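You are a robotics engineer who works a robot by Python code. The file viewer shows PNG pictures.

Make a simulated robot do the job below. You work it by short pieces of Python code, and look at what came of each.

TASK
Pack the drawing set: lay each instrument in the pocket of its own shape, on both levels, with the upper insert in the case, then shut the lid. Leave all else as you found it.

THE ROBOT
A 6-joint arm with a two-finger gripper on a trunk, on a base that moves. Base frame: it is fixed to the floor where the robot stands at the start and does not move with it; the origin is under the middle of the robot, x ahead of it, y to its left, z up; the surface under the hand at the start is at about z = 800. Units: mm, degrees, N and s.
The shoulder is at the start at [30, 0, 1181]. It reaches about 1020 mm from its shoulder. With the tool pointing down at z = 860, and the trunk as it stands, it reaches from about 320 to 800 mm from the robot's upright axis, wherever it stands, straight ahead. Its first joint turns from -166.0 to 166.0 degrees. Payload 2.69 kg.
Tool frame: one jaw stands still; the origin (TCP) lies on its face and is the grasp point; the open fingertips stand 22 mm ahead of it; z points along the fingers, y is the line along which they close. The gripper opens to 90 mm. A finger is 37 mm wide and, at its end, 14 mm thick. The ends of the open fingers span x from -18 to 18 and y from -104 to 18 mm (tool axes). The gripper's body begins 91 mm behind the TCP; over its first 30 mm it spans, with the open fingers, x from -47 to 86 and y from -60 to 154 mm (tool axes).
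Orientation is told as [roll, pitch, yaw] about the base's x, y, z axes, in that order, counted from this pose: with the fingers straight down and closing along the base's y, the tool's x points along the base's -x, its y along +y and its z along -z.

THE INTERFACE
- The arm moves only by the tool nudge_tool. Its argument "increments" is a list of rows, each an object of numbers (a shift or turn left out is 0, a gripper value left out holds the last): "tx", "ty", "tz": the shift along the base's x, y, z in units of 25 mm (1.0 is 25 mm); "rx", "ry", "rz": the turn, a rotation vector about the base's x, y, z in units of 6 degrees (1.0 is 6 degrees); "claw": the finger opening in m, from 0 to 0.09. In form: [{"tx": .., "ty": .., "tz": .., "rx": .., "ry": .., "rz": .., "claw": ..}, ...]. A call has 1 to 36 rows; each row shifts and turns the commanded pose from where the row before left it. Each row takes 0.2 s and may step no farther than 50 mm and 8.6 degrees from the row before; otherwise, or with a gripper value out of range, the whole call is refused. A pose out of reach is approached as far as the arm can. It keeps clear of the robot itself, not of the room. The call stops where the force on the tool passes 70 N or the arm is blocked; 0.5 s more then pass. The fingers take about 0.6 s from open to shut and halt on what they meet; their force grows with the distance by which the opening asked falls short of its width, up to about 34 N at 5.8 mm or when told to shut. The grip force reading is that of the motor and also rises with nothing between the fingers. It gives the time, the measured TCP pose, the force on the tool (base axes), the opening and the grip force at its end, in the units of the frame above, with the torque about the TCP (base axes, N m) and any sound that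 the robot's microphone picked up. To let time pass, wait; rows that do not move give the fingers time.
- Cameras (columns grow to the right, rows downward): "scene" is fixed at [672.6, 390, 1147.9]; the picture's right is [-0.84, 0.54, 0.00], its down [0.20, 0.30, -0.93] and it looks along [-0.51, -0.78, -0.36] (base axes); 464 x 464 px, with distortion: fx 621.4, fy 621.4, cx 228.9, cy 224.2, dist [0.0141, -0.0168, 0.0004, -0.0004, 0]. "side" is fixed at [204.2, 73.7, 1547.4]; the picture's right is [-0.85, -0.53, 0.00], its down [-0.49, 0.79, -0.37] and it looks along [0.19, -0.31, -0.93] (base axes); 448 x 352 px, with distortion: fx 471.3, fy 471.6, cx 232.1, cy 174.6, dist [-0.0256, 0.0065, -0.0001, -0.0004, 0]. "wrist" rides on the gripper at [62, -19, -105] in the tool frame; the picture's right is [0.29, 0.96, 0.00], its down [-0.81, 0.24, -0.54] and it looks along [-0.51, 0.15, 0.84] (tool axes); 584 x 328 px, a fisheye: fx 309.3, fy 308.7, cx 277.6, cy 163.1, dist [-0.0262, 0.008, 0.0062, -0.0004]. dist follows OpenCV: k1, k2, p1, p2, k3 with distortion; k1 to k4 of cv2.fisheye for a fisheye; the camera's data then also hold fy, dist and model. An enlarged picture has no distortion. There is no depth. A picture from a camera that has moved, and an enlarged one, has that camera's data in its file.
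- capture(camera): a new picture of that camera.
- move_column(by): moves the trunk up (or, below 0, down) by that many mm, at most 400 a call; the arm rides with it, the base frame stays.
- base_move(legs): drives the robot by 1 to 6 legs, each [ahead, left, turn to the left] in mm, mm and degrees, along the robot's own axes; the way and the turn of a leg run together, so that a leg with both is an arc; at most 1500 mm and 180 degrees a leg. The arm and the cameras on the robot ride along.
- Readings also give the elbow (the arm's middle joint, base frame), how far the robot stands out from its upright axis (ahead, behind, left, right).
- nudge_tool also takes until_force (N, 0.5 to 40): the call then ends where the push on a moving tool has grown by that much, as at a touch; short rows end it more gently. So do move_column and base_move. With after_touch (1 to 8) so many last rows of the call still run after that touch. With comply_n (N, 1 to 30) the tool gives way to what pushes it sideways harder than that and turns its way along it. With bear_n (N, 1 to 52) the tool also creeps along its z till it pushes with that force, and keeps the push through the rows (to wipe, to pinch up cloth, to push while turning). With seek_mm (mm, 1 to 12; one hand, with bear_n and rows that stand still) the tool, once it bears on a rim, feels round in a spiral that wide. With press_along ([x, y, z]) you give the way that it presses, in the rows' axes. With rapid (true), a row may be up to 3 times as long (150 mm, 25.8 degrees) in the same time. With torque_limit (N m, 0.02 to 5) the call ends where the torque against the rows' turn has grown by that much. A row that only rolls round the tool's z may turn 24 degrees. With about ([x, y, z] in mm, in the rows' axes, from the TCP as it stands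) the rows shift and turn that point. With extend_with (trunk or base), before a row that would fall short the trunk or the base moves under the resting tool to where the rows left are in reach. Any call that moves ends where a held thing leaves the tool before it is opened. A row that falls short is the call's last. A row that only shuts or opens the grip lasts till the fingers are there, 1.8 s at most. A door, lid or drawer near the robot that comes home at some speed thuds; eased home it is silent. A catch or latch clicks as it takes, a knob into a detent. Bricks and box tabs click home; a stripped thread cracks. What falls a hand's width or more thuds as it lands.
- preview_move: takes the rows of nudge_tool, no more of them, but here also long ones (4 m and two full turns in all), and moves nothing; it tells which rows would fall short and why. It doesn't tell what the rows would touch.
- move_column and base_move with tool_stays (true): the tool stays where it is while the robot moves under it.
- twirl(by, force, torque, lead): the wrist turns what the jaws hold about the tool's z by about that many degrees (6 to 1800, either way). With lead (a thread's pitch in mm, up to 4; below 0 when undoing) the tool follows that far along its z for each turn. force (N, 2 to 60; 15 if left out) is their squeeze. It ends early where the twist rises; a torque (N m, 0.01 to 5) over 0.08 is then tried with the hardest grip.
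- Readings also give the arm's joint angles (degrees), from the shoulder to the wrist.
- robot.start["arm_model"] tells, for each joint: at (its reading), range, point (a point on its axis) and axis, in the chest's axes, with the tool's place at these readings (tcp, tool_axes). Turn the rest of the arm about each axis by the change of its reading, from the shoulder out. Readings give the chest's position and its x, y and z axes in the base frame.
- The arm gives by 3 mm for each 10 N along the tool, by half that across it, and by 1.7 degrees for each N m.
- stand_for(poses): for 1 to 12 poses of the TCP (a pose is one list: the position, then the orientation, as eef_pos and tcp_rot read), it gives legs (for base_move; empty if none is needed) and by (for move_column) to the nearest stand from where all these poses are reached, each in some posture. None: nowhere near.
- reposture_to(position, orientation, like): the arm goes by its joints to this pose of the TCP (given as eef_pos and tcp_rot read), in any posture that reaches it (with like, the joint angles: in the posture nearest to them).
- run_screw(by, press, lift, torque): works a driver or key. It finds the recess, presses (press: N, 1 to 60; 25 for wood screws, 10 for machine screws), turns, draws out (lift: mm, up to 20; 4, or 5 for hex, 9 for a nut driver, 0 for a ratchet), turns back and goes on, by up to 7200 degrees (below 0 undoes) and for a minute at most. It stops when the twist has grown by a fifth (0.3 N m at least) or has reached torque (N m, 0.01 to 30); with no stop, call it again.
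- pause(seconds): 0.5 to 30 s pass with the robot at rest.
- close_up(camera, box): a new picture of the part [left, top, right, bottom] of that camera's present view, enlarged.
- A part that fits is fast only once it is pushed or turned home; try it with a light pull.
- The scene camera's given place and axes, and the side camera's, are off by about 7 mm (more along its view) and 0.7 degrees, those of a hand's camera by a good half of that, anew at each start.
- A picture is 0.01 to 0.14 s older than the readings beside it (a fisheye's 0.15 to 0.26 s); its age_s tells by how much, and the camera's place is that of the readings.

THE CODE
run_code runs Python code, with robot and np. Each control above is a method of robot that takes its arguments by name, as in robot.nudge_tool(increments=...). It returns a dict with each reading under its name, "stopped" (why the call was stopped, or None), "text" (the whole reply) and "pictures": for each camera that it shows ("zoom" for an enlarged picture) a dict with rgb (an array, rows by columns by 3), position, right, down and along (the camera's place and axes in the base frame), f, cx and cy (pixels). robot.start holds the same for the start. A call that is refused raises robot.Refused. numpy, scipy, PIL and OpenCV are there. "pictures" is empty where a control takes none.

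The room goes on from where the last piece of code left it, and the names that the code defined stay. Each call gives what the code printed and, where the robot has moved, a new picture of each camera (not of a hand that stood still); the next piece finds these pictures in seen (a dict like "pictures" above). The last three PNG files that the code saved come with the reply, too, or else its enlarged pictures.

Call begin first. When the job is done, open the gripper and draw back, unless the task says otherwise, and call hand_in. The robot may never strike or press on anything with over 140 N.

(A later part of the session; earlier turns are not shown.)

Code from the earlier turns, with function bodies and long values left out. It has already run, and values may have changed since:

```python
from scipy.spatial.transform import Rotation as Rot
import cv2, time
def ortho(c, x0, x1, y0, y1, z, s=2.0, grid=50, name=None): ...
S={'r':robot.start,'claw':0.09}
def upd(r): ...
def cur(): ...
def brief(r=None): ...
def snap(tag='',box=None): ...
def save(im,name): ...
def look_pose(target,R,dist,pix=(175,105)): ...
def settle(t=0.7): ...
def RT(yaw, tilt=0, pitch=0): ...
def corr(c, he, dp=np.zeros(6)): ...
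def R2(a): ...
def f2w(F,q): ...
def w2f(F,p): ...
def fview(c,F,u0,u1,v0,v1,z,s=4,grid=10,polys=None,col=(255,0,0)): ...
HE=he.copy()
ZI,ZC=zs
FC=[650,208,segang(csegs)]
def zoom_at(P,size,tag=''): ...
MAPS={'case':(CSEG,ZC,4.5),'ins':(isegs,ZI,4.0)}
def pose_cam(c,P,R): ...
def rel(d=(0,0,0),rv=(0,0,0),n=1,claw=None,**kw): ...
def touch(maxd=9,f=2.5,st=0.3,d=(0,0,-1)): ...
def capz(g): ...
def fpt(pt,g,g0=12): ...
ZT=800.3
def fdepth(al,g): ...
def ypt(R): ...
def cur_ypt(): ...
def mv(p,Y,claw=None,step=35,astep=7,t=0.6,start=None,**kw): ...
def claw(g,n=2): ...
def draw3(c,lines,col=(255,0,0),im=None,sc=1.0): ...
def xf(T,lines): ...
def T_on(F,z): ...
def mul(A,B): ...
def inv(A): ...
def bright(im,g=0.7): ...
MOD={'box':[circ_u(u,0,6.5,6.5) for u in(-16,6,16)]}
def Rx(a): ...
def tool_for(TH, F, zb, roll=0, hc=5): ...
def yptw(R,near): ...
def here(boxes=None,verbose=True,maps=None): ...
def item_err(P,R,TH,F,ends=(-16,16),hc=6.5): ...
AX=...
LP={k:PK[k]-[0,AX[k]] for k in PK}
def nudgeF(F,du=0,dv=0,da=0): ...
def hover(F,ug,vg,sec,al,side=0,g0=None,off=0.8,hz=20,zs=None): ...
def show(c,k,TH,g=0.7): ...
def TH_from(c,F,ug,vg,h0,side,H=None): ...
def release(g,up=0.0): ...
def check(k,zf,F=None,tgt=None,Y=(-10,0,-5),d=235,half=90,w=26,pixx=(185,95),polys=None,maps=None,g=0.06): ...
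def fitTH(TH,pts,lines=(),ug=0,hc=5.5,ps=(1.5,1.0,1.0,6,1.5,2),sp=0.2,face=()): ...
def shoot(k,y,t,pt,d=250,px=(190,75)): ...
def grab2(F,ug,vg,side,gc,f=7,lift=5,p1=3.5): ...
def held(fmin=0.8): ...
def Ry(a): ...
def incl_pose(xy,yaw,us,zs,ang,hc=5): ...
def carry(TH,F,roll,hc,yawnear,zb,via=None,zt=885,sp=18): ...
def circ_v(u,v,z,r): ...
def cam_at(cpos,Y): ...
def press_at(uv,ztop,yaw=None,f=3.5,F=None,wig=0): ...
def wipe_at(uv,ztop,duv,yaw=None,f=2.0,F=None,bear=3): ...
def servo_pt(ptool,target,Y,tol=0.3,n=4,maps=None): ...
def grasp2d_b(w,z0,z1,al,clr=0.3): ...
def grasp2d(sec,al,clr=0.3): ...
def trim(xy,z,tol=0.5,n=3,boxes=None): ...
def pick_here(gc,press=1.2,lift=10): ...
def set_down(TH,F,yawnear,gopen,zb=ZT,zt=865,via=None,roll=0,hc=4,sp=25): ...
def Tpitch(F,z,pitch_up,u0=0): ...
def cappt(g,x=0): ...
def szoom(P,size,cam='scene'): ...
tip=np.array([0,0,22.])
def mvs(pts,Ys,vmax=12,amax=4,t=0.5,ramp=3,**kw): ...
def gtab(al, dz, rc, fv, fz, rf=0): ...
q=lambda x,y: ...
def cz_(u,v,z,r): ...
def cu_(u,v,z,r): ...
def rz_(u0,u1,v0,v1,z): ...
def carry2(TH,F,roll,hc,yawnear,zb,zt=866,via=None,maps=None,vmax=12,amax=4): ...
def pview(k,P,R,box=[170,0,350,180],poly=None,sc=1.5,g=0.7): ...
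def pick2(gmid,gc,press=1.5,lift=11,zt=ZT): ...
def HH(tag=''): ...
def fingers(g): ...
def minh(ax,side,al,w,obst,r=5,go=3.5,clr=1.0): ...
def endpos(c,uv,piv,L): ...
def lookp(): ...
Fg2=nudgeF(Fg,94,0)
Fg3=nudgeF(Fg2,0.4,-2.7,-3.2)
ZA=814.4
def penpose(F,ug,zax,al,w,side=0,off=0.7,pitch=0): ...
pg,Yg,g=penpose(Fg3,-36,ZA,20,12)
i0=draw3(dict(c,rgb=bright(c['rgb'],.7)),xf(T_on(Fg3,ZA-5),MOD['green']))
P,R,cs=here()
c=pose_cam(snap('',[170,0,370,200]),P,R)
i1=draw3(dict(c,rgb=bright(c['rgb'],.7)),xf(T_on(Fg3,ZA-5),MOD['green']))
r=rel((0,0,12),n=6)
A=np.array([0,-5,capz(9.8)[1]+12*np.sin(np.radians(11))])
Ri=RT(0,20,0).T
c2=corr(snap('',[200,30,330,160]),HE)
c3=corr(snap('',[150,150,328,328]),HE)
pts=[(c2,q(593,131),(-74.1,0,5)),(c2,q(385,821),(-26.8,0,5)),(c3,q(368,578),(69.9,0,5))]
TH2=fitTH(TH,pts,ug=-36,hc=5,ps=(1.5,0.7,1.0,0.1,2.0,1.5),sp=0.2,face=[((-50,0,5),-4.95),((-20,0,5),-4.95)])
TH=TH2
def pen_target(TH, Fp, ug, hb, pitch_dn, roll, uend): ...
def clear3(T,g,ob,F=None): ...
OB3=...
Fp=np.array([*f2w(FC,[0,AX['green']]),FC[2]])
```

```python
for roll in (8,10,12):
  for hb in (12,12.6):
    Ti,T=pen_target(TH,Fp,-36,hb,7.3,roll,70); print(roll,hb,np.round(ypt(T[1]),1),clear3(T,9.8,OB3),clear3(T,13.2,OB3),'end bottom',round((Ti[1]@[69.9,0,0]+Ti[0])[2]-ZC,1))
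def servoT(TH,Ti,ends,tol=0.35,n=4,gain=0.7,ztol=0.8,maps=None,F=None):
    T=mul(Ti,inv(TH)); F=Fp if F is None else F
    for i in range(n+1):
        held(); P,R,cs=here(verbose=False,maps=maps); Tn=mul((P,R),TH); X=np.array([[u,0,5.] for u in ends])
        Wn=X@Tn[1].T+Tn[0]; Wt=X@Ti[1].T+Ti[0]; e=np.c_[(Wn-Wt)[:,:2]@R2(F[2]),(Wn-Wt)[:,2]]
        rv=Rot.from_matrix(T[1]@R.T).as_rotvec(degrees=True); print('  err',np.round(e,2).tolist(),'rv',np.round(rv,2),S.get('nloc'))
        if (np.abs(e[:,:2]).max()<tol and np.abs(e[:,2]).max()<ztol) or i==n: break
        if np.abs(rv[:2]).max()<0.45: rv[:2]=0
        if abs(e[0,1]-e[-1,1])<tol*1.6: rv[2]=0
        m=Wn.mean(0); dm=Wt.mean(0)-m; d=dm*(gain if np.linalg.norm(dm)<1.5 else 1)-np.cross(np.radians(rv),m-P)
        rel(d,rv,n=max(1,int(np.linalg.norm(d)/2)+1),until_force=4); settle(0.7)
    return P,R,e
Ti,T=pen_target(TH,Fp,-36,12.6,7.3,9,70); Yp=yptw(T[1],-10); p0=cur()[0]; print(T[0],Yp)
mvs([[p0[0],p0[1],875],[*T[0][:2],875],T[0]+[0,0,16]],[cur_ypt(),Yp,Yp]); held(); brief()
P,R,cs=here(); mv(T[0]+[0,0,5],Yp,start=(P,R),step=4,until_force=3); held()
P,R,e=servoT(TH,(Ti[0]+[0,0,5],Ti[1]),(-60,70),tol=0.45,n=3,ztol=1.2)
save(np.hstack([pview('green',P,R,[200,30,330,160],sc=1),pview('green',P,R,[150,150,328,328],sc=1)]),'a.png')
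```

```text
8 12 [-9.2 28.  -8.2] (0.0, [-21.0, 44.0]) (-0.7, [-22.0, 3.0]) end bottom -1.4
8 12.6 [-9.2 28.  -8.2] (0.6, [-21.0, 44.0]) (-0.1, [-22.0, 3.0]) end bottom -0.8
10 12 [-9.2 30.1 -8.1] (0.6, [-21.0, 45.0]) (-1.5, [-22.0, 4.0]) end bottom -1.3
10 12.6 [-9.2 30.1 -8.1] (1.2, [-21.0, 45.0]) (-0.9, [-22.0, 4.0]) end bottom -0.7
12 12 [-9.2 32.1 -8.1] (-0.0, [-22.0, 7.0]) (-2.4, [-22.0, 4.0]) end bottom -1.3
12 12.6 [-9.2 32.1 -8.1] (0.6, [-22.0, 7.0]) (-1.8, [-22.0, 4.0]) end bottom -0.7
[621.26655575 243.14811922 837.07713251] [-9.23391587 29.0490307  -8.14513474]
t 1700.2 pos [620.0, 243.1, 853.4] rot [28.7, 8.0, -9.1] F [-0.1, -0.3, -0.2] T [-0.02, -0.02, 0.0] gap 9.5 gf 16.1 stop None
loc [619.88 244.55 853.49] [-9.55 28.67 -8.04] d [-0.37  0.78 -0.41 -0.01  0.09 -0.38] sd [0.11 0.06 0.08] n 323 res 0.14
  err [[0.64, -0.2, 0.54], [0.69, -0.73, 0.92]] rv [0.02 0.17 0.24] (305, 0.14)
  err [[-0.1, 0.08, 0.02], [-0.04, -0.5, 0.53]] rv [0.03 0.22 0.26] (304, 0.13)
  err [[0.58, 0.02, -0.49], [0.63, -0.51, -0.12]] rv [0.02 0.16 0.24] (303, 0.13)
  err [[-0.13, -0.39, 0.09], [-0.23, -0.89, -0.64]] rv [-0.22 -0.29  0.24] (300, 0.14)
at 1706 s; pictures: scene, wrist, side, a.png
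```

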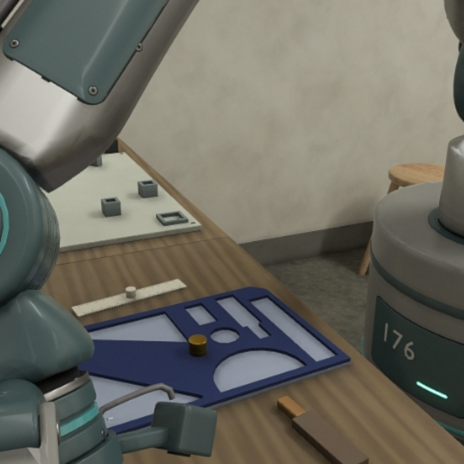

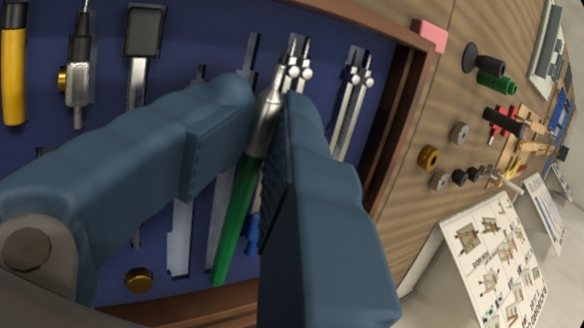

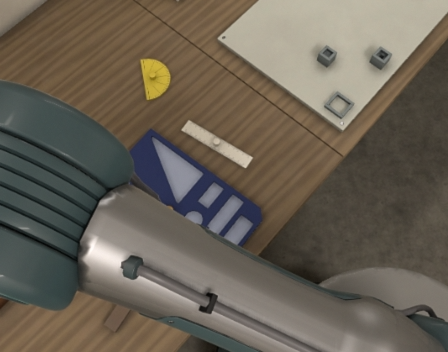

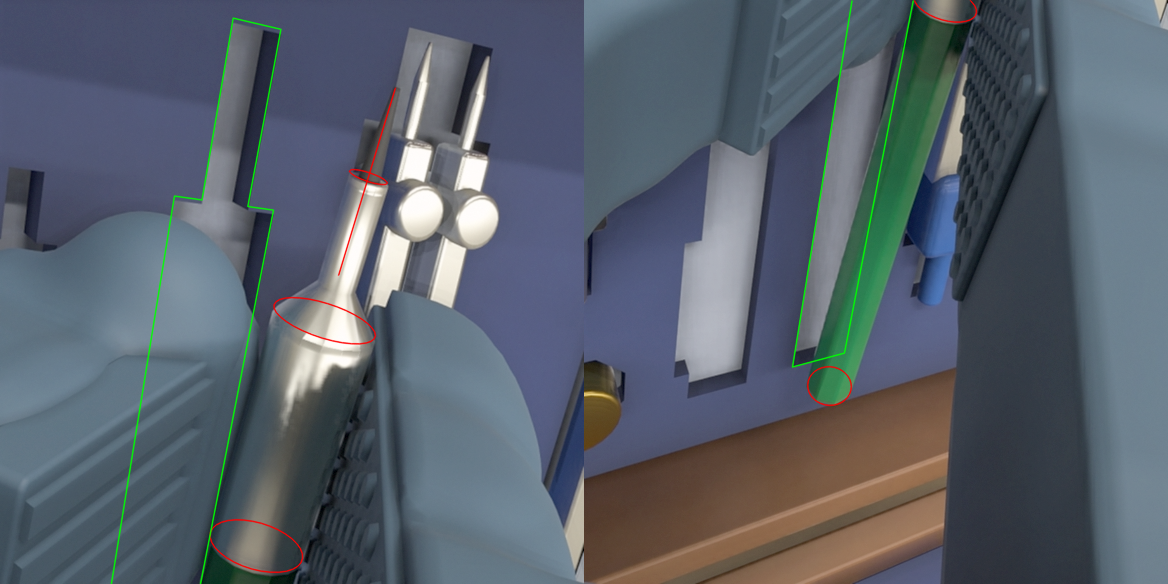

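```python
d=R2(FC[2])@np.array([0.1,0.55]); r=rel((*d,-4.7),n=10,until_force=2); print(r['stopped']); settle(0.5); held()
P,R,e=servoT(TH,Ti,(-60,70),tol=0.5,n=3,ztol=1.0,gain=0.6); brief()
i0=pview('green',P,R,[150,150,328,328],sc=1)
if np.abs(e[:,:2]).max()<0.8:
    S['gheld']=None; S['stop']=None
    release(11.8,0.0); i1=bright(snap('',[150,30,440,320])['rgb'],.7); rel((0,0,7),n=3); rel((0,0,40),n=3); settle(0.5)
    c,im=check('green',ZC+1,Y=(-10,0,-18),d=220,pixx=(195,105))
    save(np.hstack([i0,i1]),'a.png'); save(fview(c,Fp,-85,80,-15,15,ZC+1,6,5,[LP['green']],(0,255,255)),'b.png')
```

```text
None
  err [[-0.49, 1.35, -0.42], [-0.59, 0.84, -1.17]] rv [-0.18 -0.31  0.24] (275, 0.14)
  err [[-0.5, 0.36, 0.09], [-0.6, -0.14, -0.65]] rv [-0.19 -0.3   0.24] (282, 0.15)
  err [[0.21, 0.21, -0.02], [0.12, -0.3, -0.72]] rv [-0.2  -0.28  0.25] (278, 0.14)
t 1711.6 pos [621.8, 242.9, 836.6] rot [29.2, 8.4, -9.0] F [-0.1, 0.6, 0.2] T [0.0, 0.0, -0.03] gap 9.5 gf 16.6 stop None
t 1712.6 pos [621.3, 242.7, 837.1] rot [29.2, 8.2, -9.1] F [-0.5, 0.6, -0.5] T [-0.02, 0.01, 0.01] gap 11.8 gf 0.1 stop None
at 1718 s; pictures: scene, wrist, side, a.png, b.png
```

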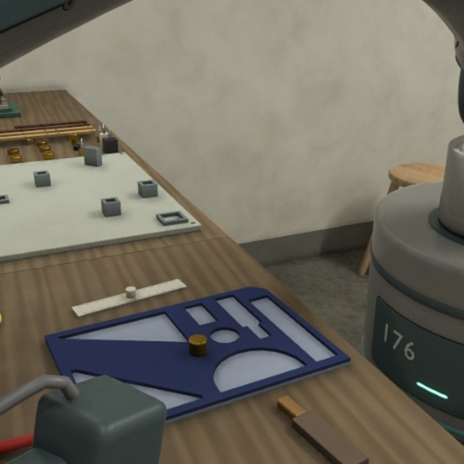

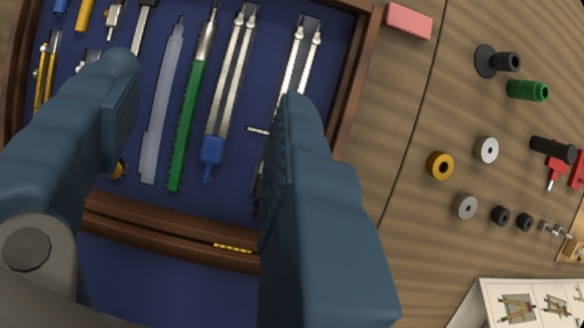

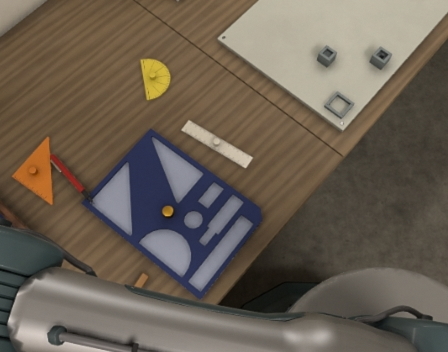

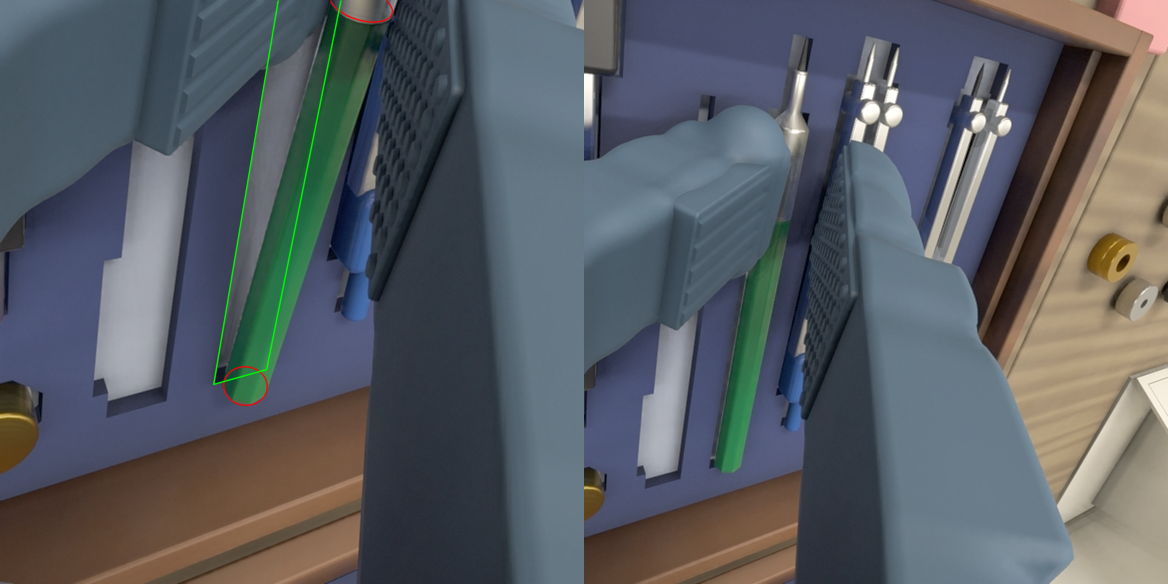

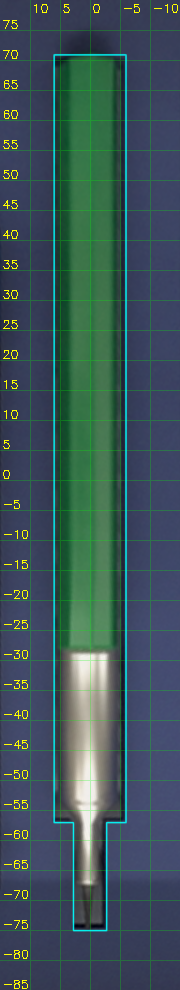

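```python
Fr=np.array([581,-24.5,-13.6]); vs=[]
mv([600,60,930],[-10,0,-10],claw=0.07,t=0)
for Y,d,px in [([-13,0,-18],215,(195,110)),([70,0,10],210,(195,80))]:
    tg_=[*f2w(Fr,[3,0]),808]; p=look_pose(tg_,RT(*Y),d,px); print(p); mv([p[0],p[1],max(p[2],890)],Y,claw=0.08,t=0); mv(p,Y)
    P,R,cs=here(); c=pose_cam(zoom_at(tg_,185),P,R); c['rgb']=bright(c['rgb'],.8); vs.append(c); print(w2f(Fr,c['position'][:2]),c['position'][2])
save(np.hstack([fview(c,Fr,-90,90,-45,45,808,5.5,10,[LP['red']],(0,255,255)) for c in vs]),'a.png')
```

```text
[594.2506506   23.9000091  900.24366637]
loc [593.54  21.97 901.23] [-13.22   0.37 -17.97] d [-0.42 -0.13  0.92  0.18 -0.06  0.02] sd [0.13 0.11 0.09] n 234 res 0.14
[-19.93155957  32.14665843] 1021.5160212963225
[524.242676   -29.43446451 894.85067558]
loc [524.72 -29.84 895.3 ] [70.18 -0.08 10.09] d [ 0.42 -1.18  0.04  0.19  0.13  0.09] sd [0.15 0.1  0.22] n 437 res 0.38
[-46.72661178 -94.99743028] 991.5542943622183
at 1727 s; pictures: scene, wrist, side, a.png
```

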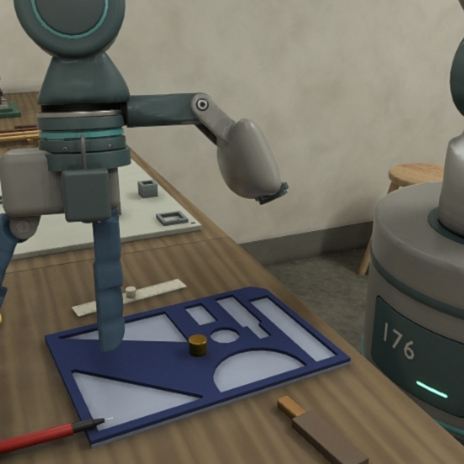

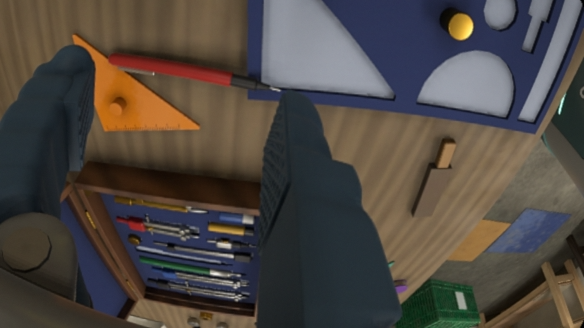

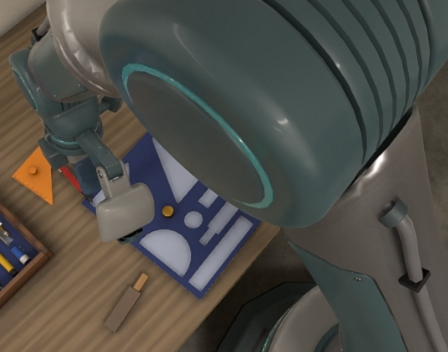

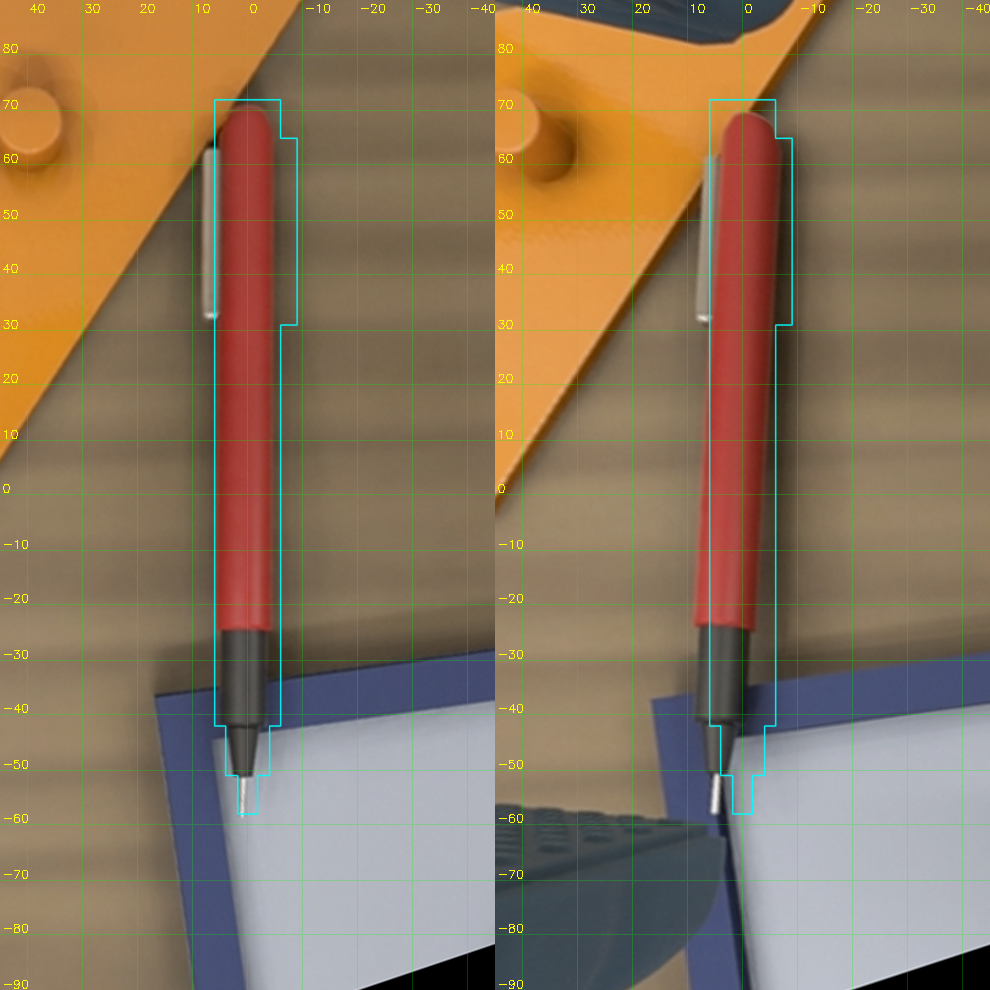

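```python
Fr=nudgeF(Fr,0,0.7,-1.0)
Yw=[Fr[2]+90,22,12]; Rw=RT(*Yw); cp=cappt(40,10); tgt=np.array([*f2w(Fr,[8,-1.5]),809.6+5+7.4])
p=tgt-Rw@cp; print(p,p+Rw@tip,p+Rw@np.r_[0,fpt((-33.4,7.9),40)])
mv(p+[0,0,35],Yw,claw=0.04); mv(p+[0,0,8],Yw,step=10); servo_pt(cp,tgt+[0,0,3],Yw,tol=0.6,n=1)
r=touch(7,f=1.5); rel((0,0,0),n=3,bear_n=2); P,R,cs=here(verbose=False); print(w2f(Fr,(P+R@cp)[:2]),(P+R@cp)[2])
dirw=np.r_[R2(Fr[2])@[0,-1],0]; ims=[]
for L in (14,14):
    r=rel(dirw*L+[0,0,-L*0.105],n=9,bear_n=2); settle(0.5); brief(); ims.append(bright(snap('',[0,0,328,328])['rgb'],.7))
save(np.hstack(ims),'a.png')
```

```text
[551.1820705  -13.31705518 850.78126832] [544.27586944  -7.13561779 830.82896974] [604.85853327 -20.62342549 820.39053413]
  pt err [-0.05  0.28  0.33] (241, 0.24)
[ 7.74006586 -1.94816655] 821.938892788998
t 1738.8 pos [547.1, -26.7, 848.6] rot [21.3, -11.8, 75.3] F [0.3, -0.8, 2.9] T [-0.05, -0.07, -0.03] gap 39.5 gf 0.0 stop None
t 1741.5 pos [544.5, -40.4, 847.4] rot [21.3, -11.9, 75.3] F [0.3, -0.3, 3.4] T [-0.04, -0.11, -0.07] gap 39.5 gf 0.0 stop None
at 1742 s; pictures: scene, wrist, side, a.png
```

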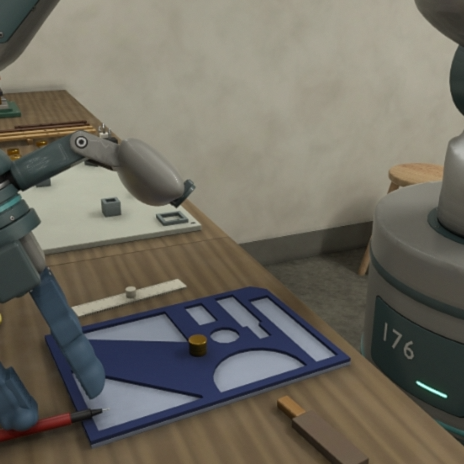

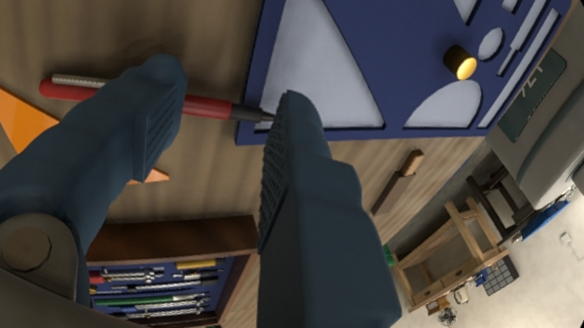

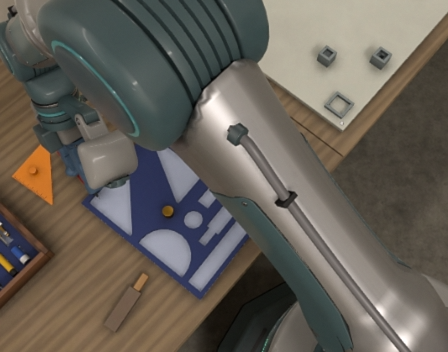

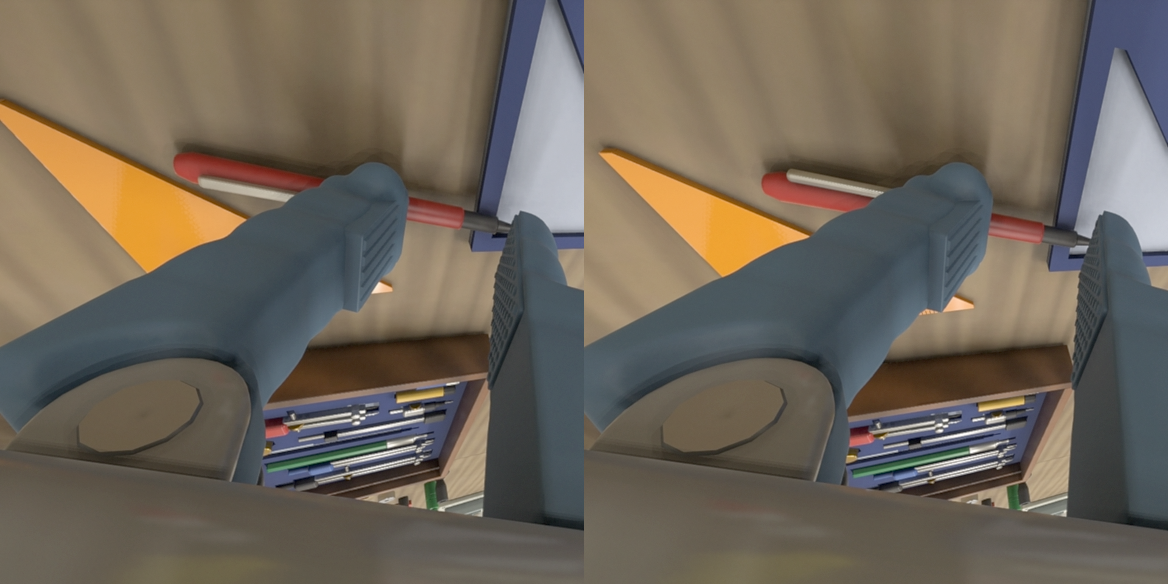

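```python
rel((0,0,6),n=4); rel((0,0,40),n=3); Fr=nudgeF(Fr,0,-14,0); vs=[]
for Y,d,px in [([70,0,10],210,(195,80)),([-13,0,-18],215,(195,110))]:
    tg_=[*f2w(Fr,[3,0]),808]; p=look_pose(tg_,RT(*Y),d,px); mv([p[0],p[1],max(p[2],890)],Y,claw=0.08,t=0); mv(p,Y)
    P,R,cs=here(); c=pose_cam(zoom_at(tg_,185),P,R); c['rgb']=bright(c['rgb'],.8); vs.append(c); print(w2f(Fr,c['position'][:2]),c['position'][2])
save(np.hstack([fview(c,Fr,-70,80,-25,25,808,7,10,[LP['red']],(0,255,255)) for c in vs]),'a.png')
```

```text
loc [520.08 -42.12 894.67] [70.18  0.18  9.66] d [ 0.12  0.03 -0.46  0.18  0.12  0.15] sd [0.14 0.12 0.26] n 407 res 0.34
[-45.88023032 -94.87032409] 991.4154694970823
loc [589.11  10.18 900.85] [-12.86   0.15 -17.71] d [-0.01 -0.21  1.37  0.22 -0.1   0.32] sd [0.12 0.11 0.08] n 246 res 0.2
[-22.22504063  32.83248706] 1021.1016558448249
at 1750 s; pictures: scene, wrist, side, a.png
```

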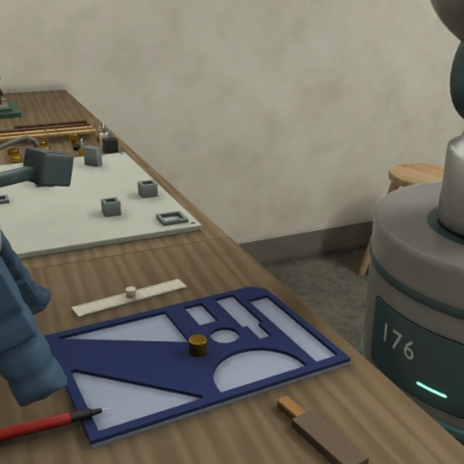

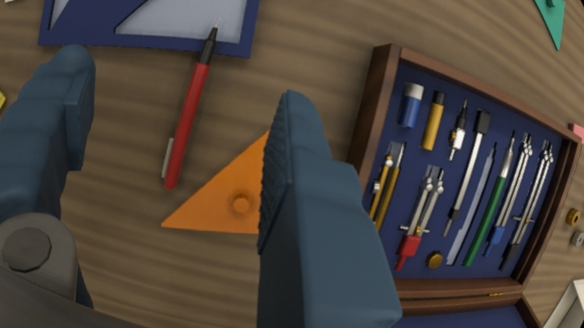

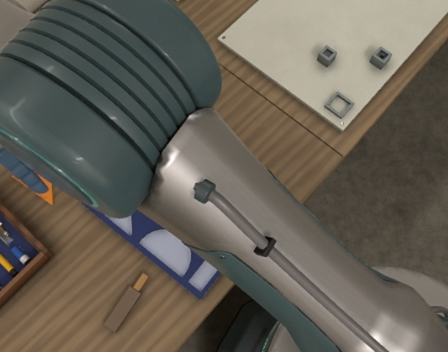

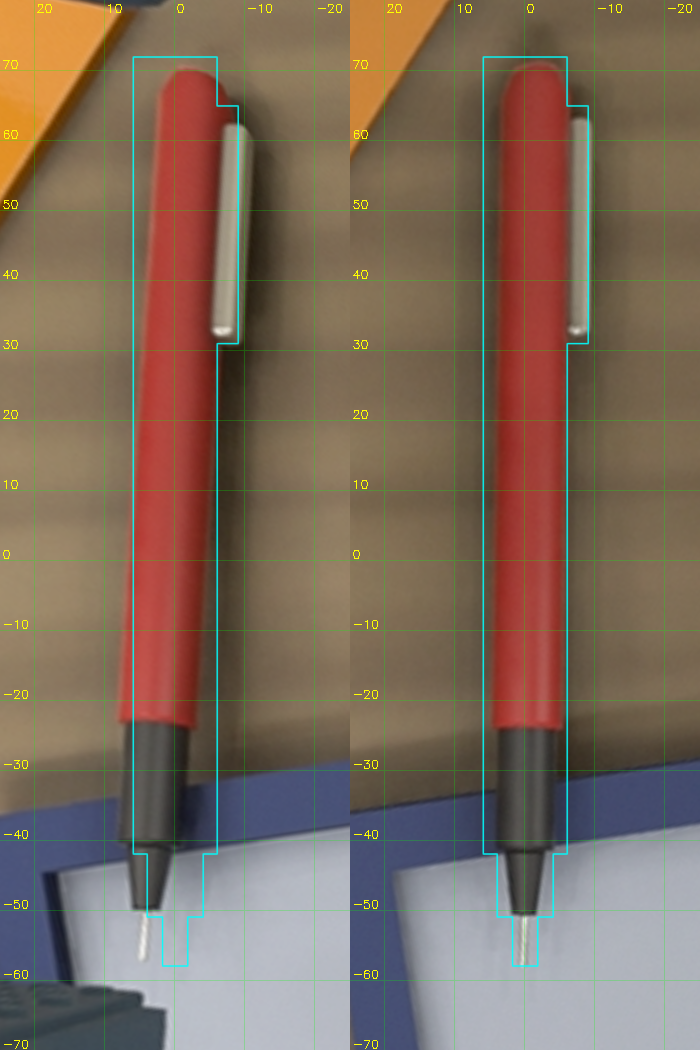

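```python
Fr2=nudgeF(Fr,0.1,-0.4,-1.3); zax=810.2
pg,Yg,g=penpose(Fr2,-8.3,zax,26.5,23,off=0.6,pitch=-3.9); print(pg,Yg,g,pg[2]-ZT-np.array(fdepth(26.5,9)),fdepth(26.5,13))
Tr=Tpitch(Fr2,zax-5,-3.9,-8.3)
mv([pg[0],pg[1],880],Yg,claw=0.013); mv(pg+[0,0,18],Yg,step=12)
P,R=servo_pt(np.zeros(3),pg+[0,0,7],Yg,tol=0.5,n=2)
r=touch(8,f=1.8); HH('t1'); claw(10,n=2); r=touch(5,f=2.5); settle(0.5); HH('t2'); P,R,cs=here(); print(np.round(P-pg,1),w2f(Fr2,P[:2])-w2f(Fr2,pg[:2]))
c=pose_cam(snap('',[170,0,370,200]),P,R); save(draw3(dict(c,rgb=bright(c['rgb'],.7)),xf(Tr,MOD['red'])),'a.png')
```

```text
[570.61110353 -34.7529241  820.74480326] [np.float64(-15.9), 26.5, -3.9] 9.046058241429286 [0.75624731 0.38719789] (np.float64(19.688555955244553), np.float64(22.58830941588523))
  pt err [-0.31  0.33 -0.34] (80, 0.08)
t1 H 24.2 xy [571.2 -34. ] gap 12.3 gf 0.0 F [0.8, 1.1, 1.6] stop stopped in row 14: the force on the tool changed b
t2 H 21.8 xy [570.7 -35.4] gap 10.1 gf 0.1 F [-0.7, 0.8, 0.9] stop 
loc [570.71 -35.03 822.55] [-15.86  26.49  -3.7 ] d [0.04 0.33 0.41 0.01 0.01 0.  ] sd [0.04 0.06 0.11] n 78 res 0.12
[ 0.1 -0.3  1.8] [ 0.1744959  -0.23478882]
at 1765 s; pictures: scene, wrist, side, a.png
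```

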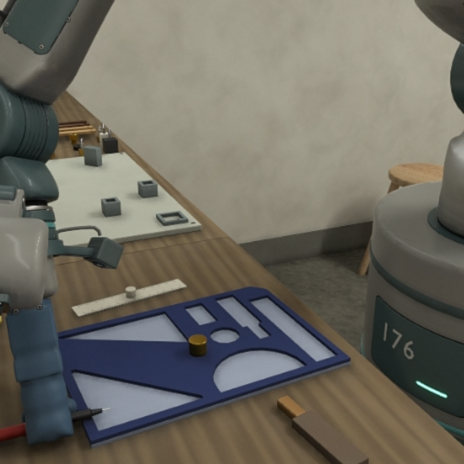

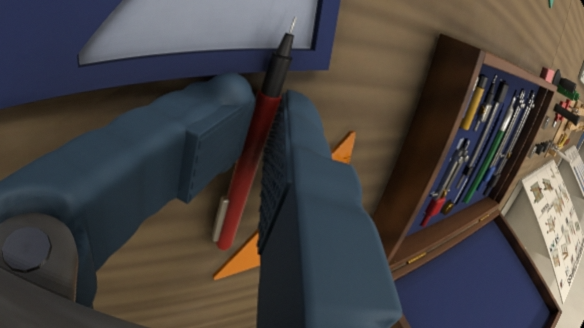

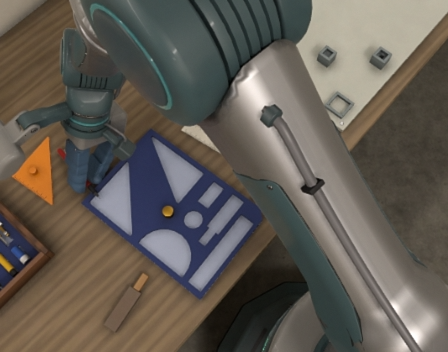

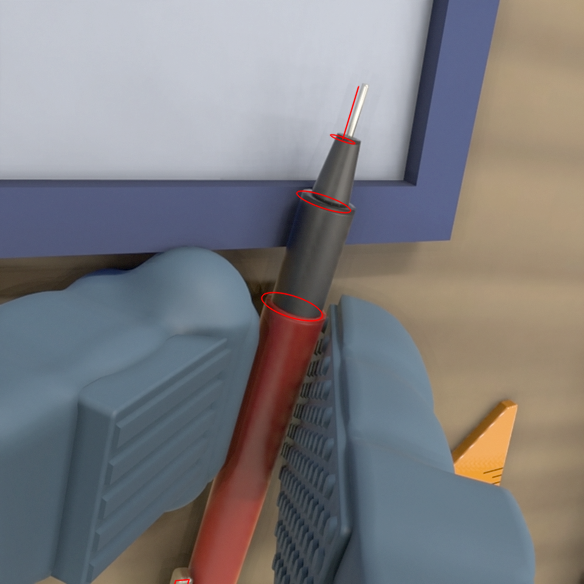

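```python
rel((0,0,8),n=4); rel((0,0,50),n=3)
Y=[80,0,-15]; tg_=[388,95,808]; mv([500,0,900],[30,10,0],t=0); mv(look_pose(tg_,RT(*Y),200,(195,100)),Y,claw=0.07)
P,R,cs=here(); c=pose_cam(zoom_at(tg_,130),P,R); c['rgb']=bright(c['rgb'],.8); print(c['position'])
save(ortho(c,365,415,25,150,808.5,s=8,grid=5),'a.png')
```

```text
loc [339.62 107.75 885.5 ] [ 79.98   0.19 -15.4 ] d [-0.13 -1.28  0.44 -0.08 -0.   -0.03] sd [0.5  0.23 0.48] n 31 res 0.05
[ 350.24266131   78.79072256 1004.75790324]
at 1772 s; pictures: scene, wrist, side, a.png
```

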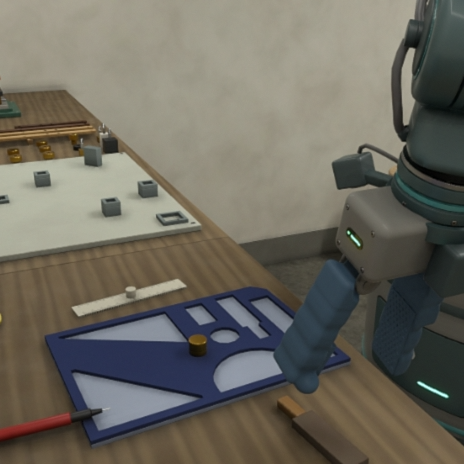

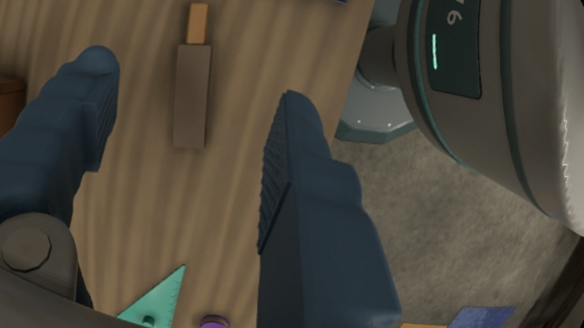

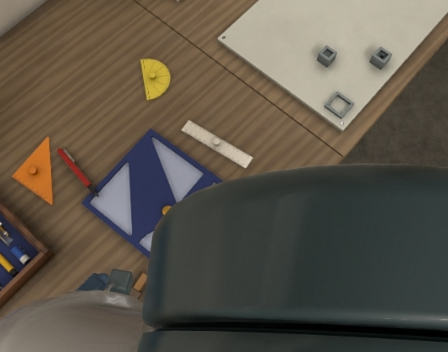

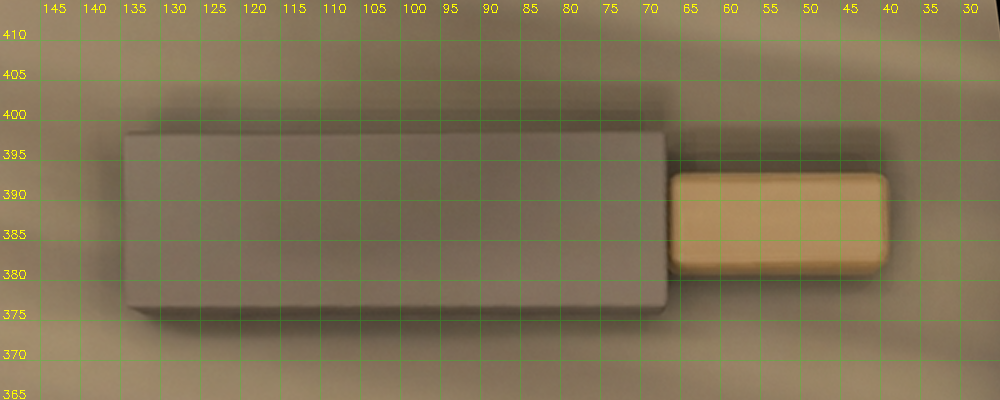

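```python
Fs=np.array([387.6,100.6,90.2]); MOD['sand']=[rz_(-33.8,33.8,-11,11,8.3),rz_(-61.3,-34,-6,6,8.3)]
hover(Fs,-8,0,('b',22,0,8.3),13.5,0,g0=27,off=1.2,zs=880,hz=16)
c1=pick2(24,18.8,press=1.8)
TH=TH_from(c1,Fs,-8,0,S['pick']['G']['h0'],0); c2=corr(snap('',[130,0,400,270]),HE); i0=show(c2,'sand',TH)
Fs2=np.array([*f2w(Fr2,[55,-49]),Fr2[2]+90]); T=tool_for(TH,Fs2,ZT+4,0,4); Y=yptw(T[1],75); p0=cur()[0]; print(T[0],Y)
mvs([[p0[0],p0[1],850],[500,60,850],[*T[0][:2],850],T[0]+[0,0,10]],[cur_ypt(),Y,Y,Y],vmax=14); held()
P,R,cs=here(); mv(T[0],Y,start=(P,R),step=4,until_force=3)
r=touch(8,f=2.0,st=0.4); HH('touch'); S['gheld']=None
release(25,0.8); rel((0,0,6),n=3); rel((0,0,35),n=2); settle(0.5)
P,R,cs=here(); c=pose_cam(snap(),P,R); c['rgb']=bright(c['rgb'],.7); save(fview(c,Fr2,-70,110,-110,30,808.3,4,10,[LP['red']]),'a.png'); save(i0,'b.png')
```

```text
{'g': 21.3, 'H': 22.1, 'h0': -7.7, 'beta': 0.0, 'cz': 7.7, 'cf': 0.7, 'cm': 0.3} g0 27
touch True H 24.3 expected 24.0 xy err [ 0.9 -0.5] F [1.0, -0.2, 0.3]
t 1784.4 pos [380.9, 93.1, 822.2] rot [13.5, 0.0, 90.2] F [0.3, 0.7, 2.3] T [0.02, -0.02, -0.01] gap 20.3 gf 9.3 stop None
loc [380.1   91.71 822.56] [9.018e+01 1.346e+01 7.000e-02] d [0. 0. 0. 0. 0. 0.] sd [0.5 0.5 0.5] n 0 res 0.0
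H at grip 22.3
None
t 1787.1 pos [380.4, 92.8, 832.9] rot [13.5, 0.0, 90.2] F [0.0, -0.8, 0.6] T [-0.03, -0.03, -0.02] gap 20.3 gf 9.5 stop None
[ 607.28457823 -106.39491336  826.55958836] [7.41000000e+01 1.34574779e+01 6.95843851e-02]
loc [ 605.26 -108.16  835.47] [74.17 13.08  0.34] d [-0.04 -0.44 -0.18  0.01 -0.    0.03] sd [0.14 0.13 0.22] n 106 res 0.08
touch H 22.6 xy [ 608.7 -106.3] gap 20.3 gf 9.6 F [-0.9, 0.2, 0.7] stop stopped in row 13: the force on the tool changed b
t 1800.0 pos [607.2, -106.5, 824.7] rot [13.9, 0.0, 74.2] F [-0.2, -0.5, 0.9] T [0.02, -0.04, 0.0] gap 24.1 gf 0.1 stop None
loc [ 607.83 -106.99  864.34] [74.16 13.83  0.09] d [ 0.45  0.18 -0.28  0.04 -0.04  0.02] sd [0.13 0.13 0.19] n 97 res 0.1
at 1803 s; pictures: scene, wrist, side, a.png, b.png
```

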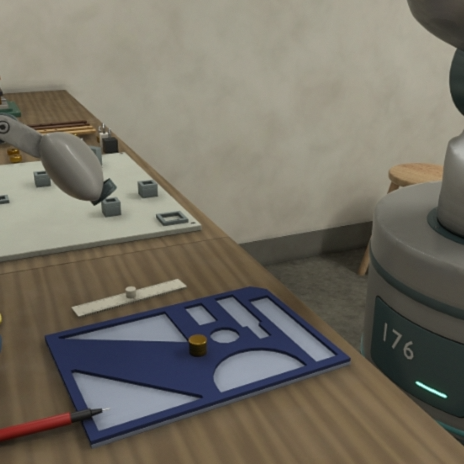

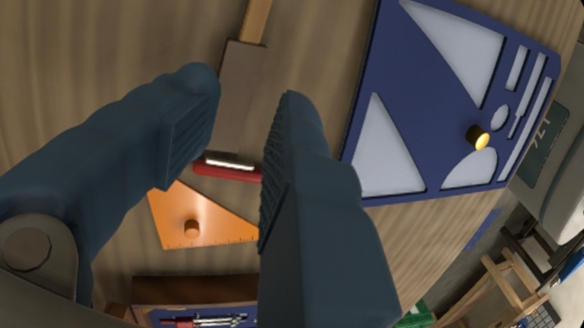

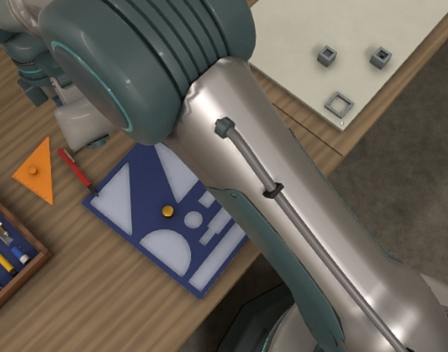

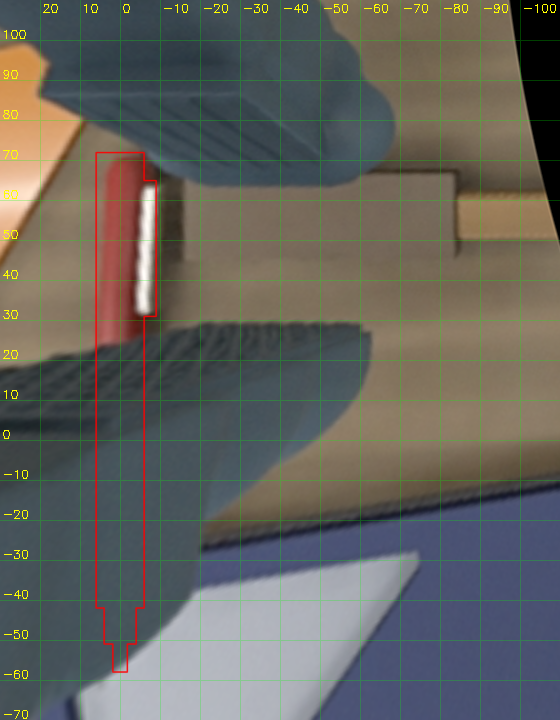

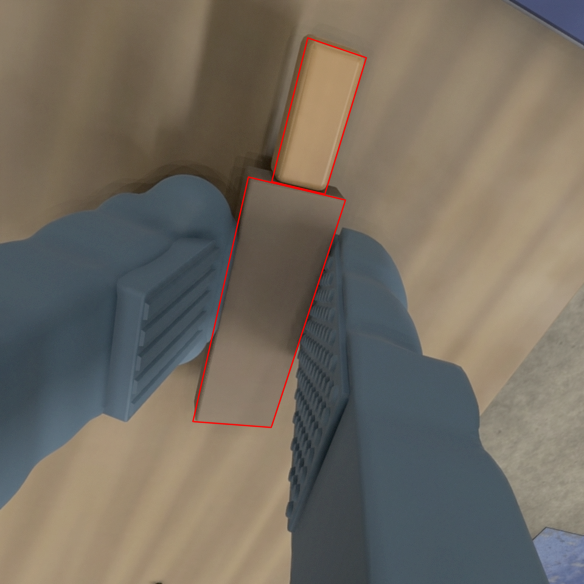

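```python
mv([pg[0],pg[1],875],[30,10,0],claw=0.013,t=0); mv([pg[0],pg[1],870],Yg,t=0); mv(pg+[0,0,18],Yg,step=12)
P,R=servo_pt(np.zeros(3),pg+[0,0,7],Yg,tol=0.5,n=2)
r=touch(8,f=1.8); claw(10,n=2); r=touch(5,f=2.5); HH('t2')
upd(robot.nudge_tool(increments=[{'tz':-1.3/25},{},{'claw':0.007},{},{},{}])); HH('shut'); S['gheld']=S['r']['finger_gap']; S['stop']=None
P,R,cs=here(); TH=mul(inv((P,R)),Tr); c1=pose_cam(snap('',[170,0,370,200]),P,R)
r=rel((0,0,3.5),n=4); HH('lift'); held()
ax=np.r_[R2(Fr2[2])@[0,-1],0]; r=rel((0,0,3.5),ax*4.6,n=5); settle(0.5); HH('level'); held(); print(cur_ypt())
c2=corr(snap('',[170,0,370,200]),HE); save(np.hstack([show(c1,'red',TH),show(c2,'red',TH)]),'a.png')
P,R,cs=here(); print(item_err(P,R,TH,Fr2,(-35,50),5))
```

```text
pt err [ 0.04  0.14 -0.84] (75, 0.14)
t2 H 22.5 xy [570.6 -33.5] gap 9.4 gf 0.2 F [-0.2, -0.1, 0.3] stop stopped in row 8: the force on the tool changed by
shut H 21.4 xy [569.8 -34.2] gap 8.1 gf 18.7 F [0.0, 0.4, 2.0] stop 
loc [570.16 -33.37 821.83] [-15.65  26.44  -3.83] d [ 0.4   0.79  0.12 -0.    0.    0.04] sd [0.04 0.06 0.1 ] n 78 res 0.11
lift H 24.4 xy [570.2 -34.7] gap 8.1 gf 18.9 F [0.9, -0.2, -1.2] stop 
level H 28.1 xy [570.3 -35.6] gap 8.1 gf 18.7 F [-0.6, -0.1, -0.6] stop 
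[-15.7  26.5   0.8]
loc [570.46 -34.14 828.08] [-15.69  26.53   0.88] d [ 0.19  1.48 -0.35 -0.02 -0.    0.1 ] sd [0.05 0.07 0.1 ] n 76 res 0.2
[[ 1.79749344e+00 -6.19053715e-01  8.11131317e+02]
 [ 1.78894651e+00 -6.73765401e-01  8.12335439e+02]]
at 1824 s; pictures: scene, wrist, side, a.png
```

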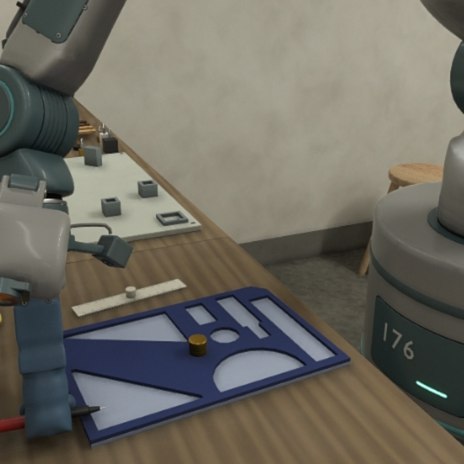

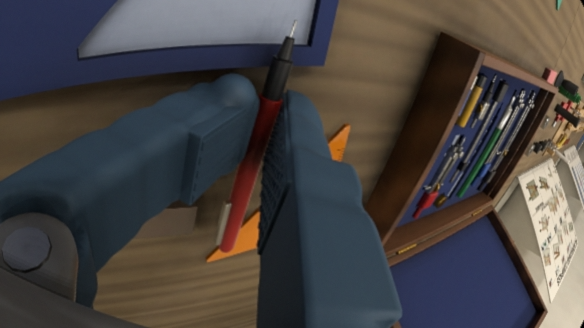

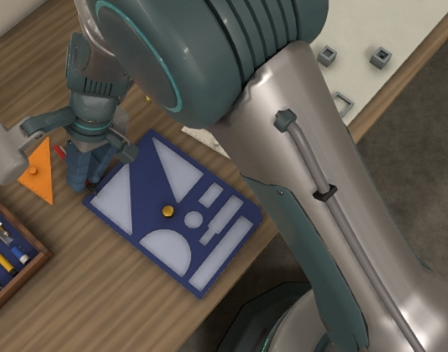

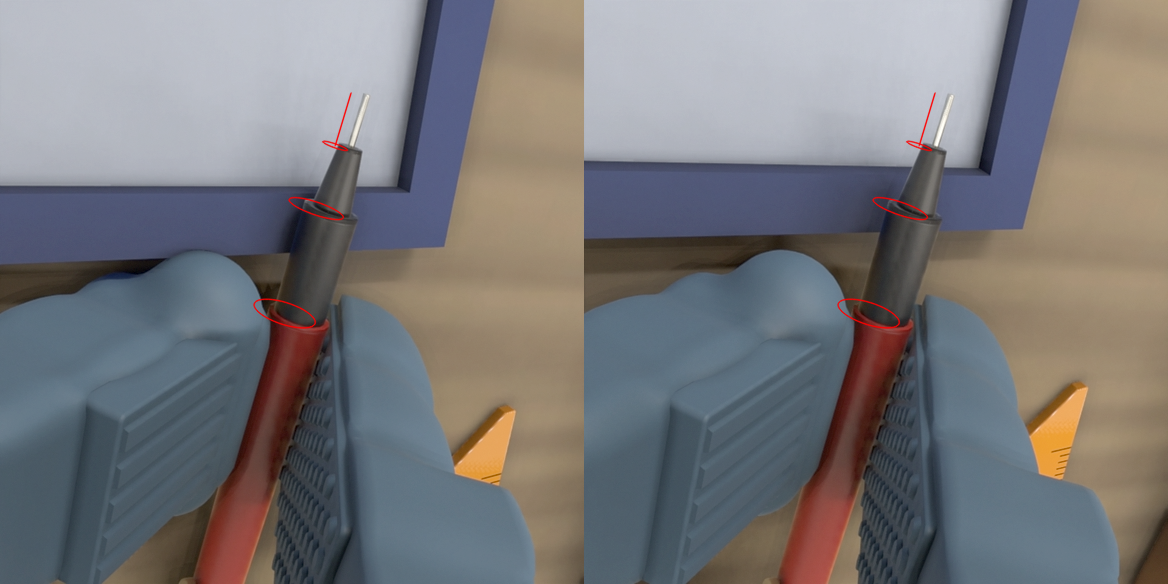

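```python
d=R2(Fr2[2])@np.array([9,-32]); w=np.minimum(1,np.minimum(np.arange(1,13),np.arange(12,0,-1))/4); w=w/w.sum()
r=upd(robot.nudge_tool(increments=[{'tx':d[0]*x/25,'ty':d[1]*x/25} for x in w])); S['stop']=r['stopped']; HH('over'); held()
c3=corr(snap('',[170,0,370,200]),HE)
r=touch(6,f=1.5,st=0.4); HH('touch'); S['gheld']=None
release(11.5,0.3); rel((0,0,8),n=4); rel((0,0,40),n=3)
Fr3=nudgeF(Fr2,11,-30.5,0); vs=[]
for Y,d,px in [([70,0,10],210,(195,80)),([-13,0,-18],215,(195,110))]:
    tg_=[*f2w(Fr3,[3,0]),812]; p=look_pose(tg_,RT(*Y),d,px); mv([p[0],p[1],max(p[2],890)],Y,claw=0.08,t=0); mv(p,Y)
    P,R,cs=here(maps={'ins':MAPS['ins']}); c=pose_cam(zoom_at(tg_,185),P,R); c['rgb']=bright(c['rgb'],.8); vs.append(c); print(w2f(Fr3,c['position'][:2]),c['position'][2])
save(np.hstack([fview(c,Fr3,-70,80,-30,30,813,7,10,[LP['red']],(0,255,255)) for c in vs]),'a.png'); save(np.hstack([c2['rgb'],c3['rgb']]),'b.png')
```

```text
over H 28.4 xy [569.9 -66.4] gap 8.1 gf 19.2 F [-0.7, -0.1, -1.3] stop 
touch H 23.7 xy [571.  -67.3] gap 8.1 gf 18.9 F [-0.9, 0.2, 0.8] stop stopped in row 12: the force on the tool changed b
t 1829.9 pos [570.0, -67.1, 825.2] rot [26.6, -0.9, -15.7] F [0.2, -0.1, 0.1] T [0.02, -0.01, 0.0] gap 11.1 gf 0.1 stop None
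loc [522.66 -75.77 898.24] [69.85  0.18  9.88] d [-0.25 -0.06 -0.24 -0.02 -0.06  0.13] sd [0.14 0.17 0.14] n 124 res 0.09
[-43.59604773 -97.06495632] 994.7052179016572
loc [592.   -19.58 903.66] [-13.01  -0.21 -17.95] d [-0.07  0.34  0.18 -0.01  0.01  0.1 ] sd [0.15 0.15 0.34] n 183 res 0.07
[-22.69273241  36.15156297] 1024.0863324642146
at 1841 s; pictures: scene, wrist, side, a.png, b.png
```

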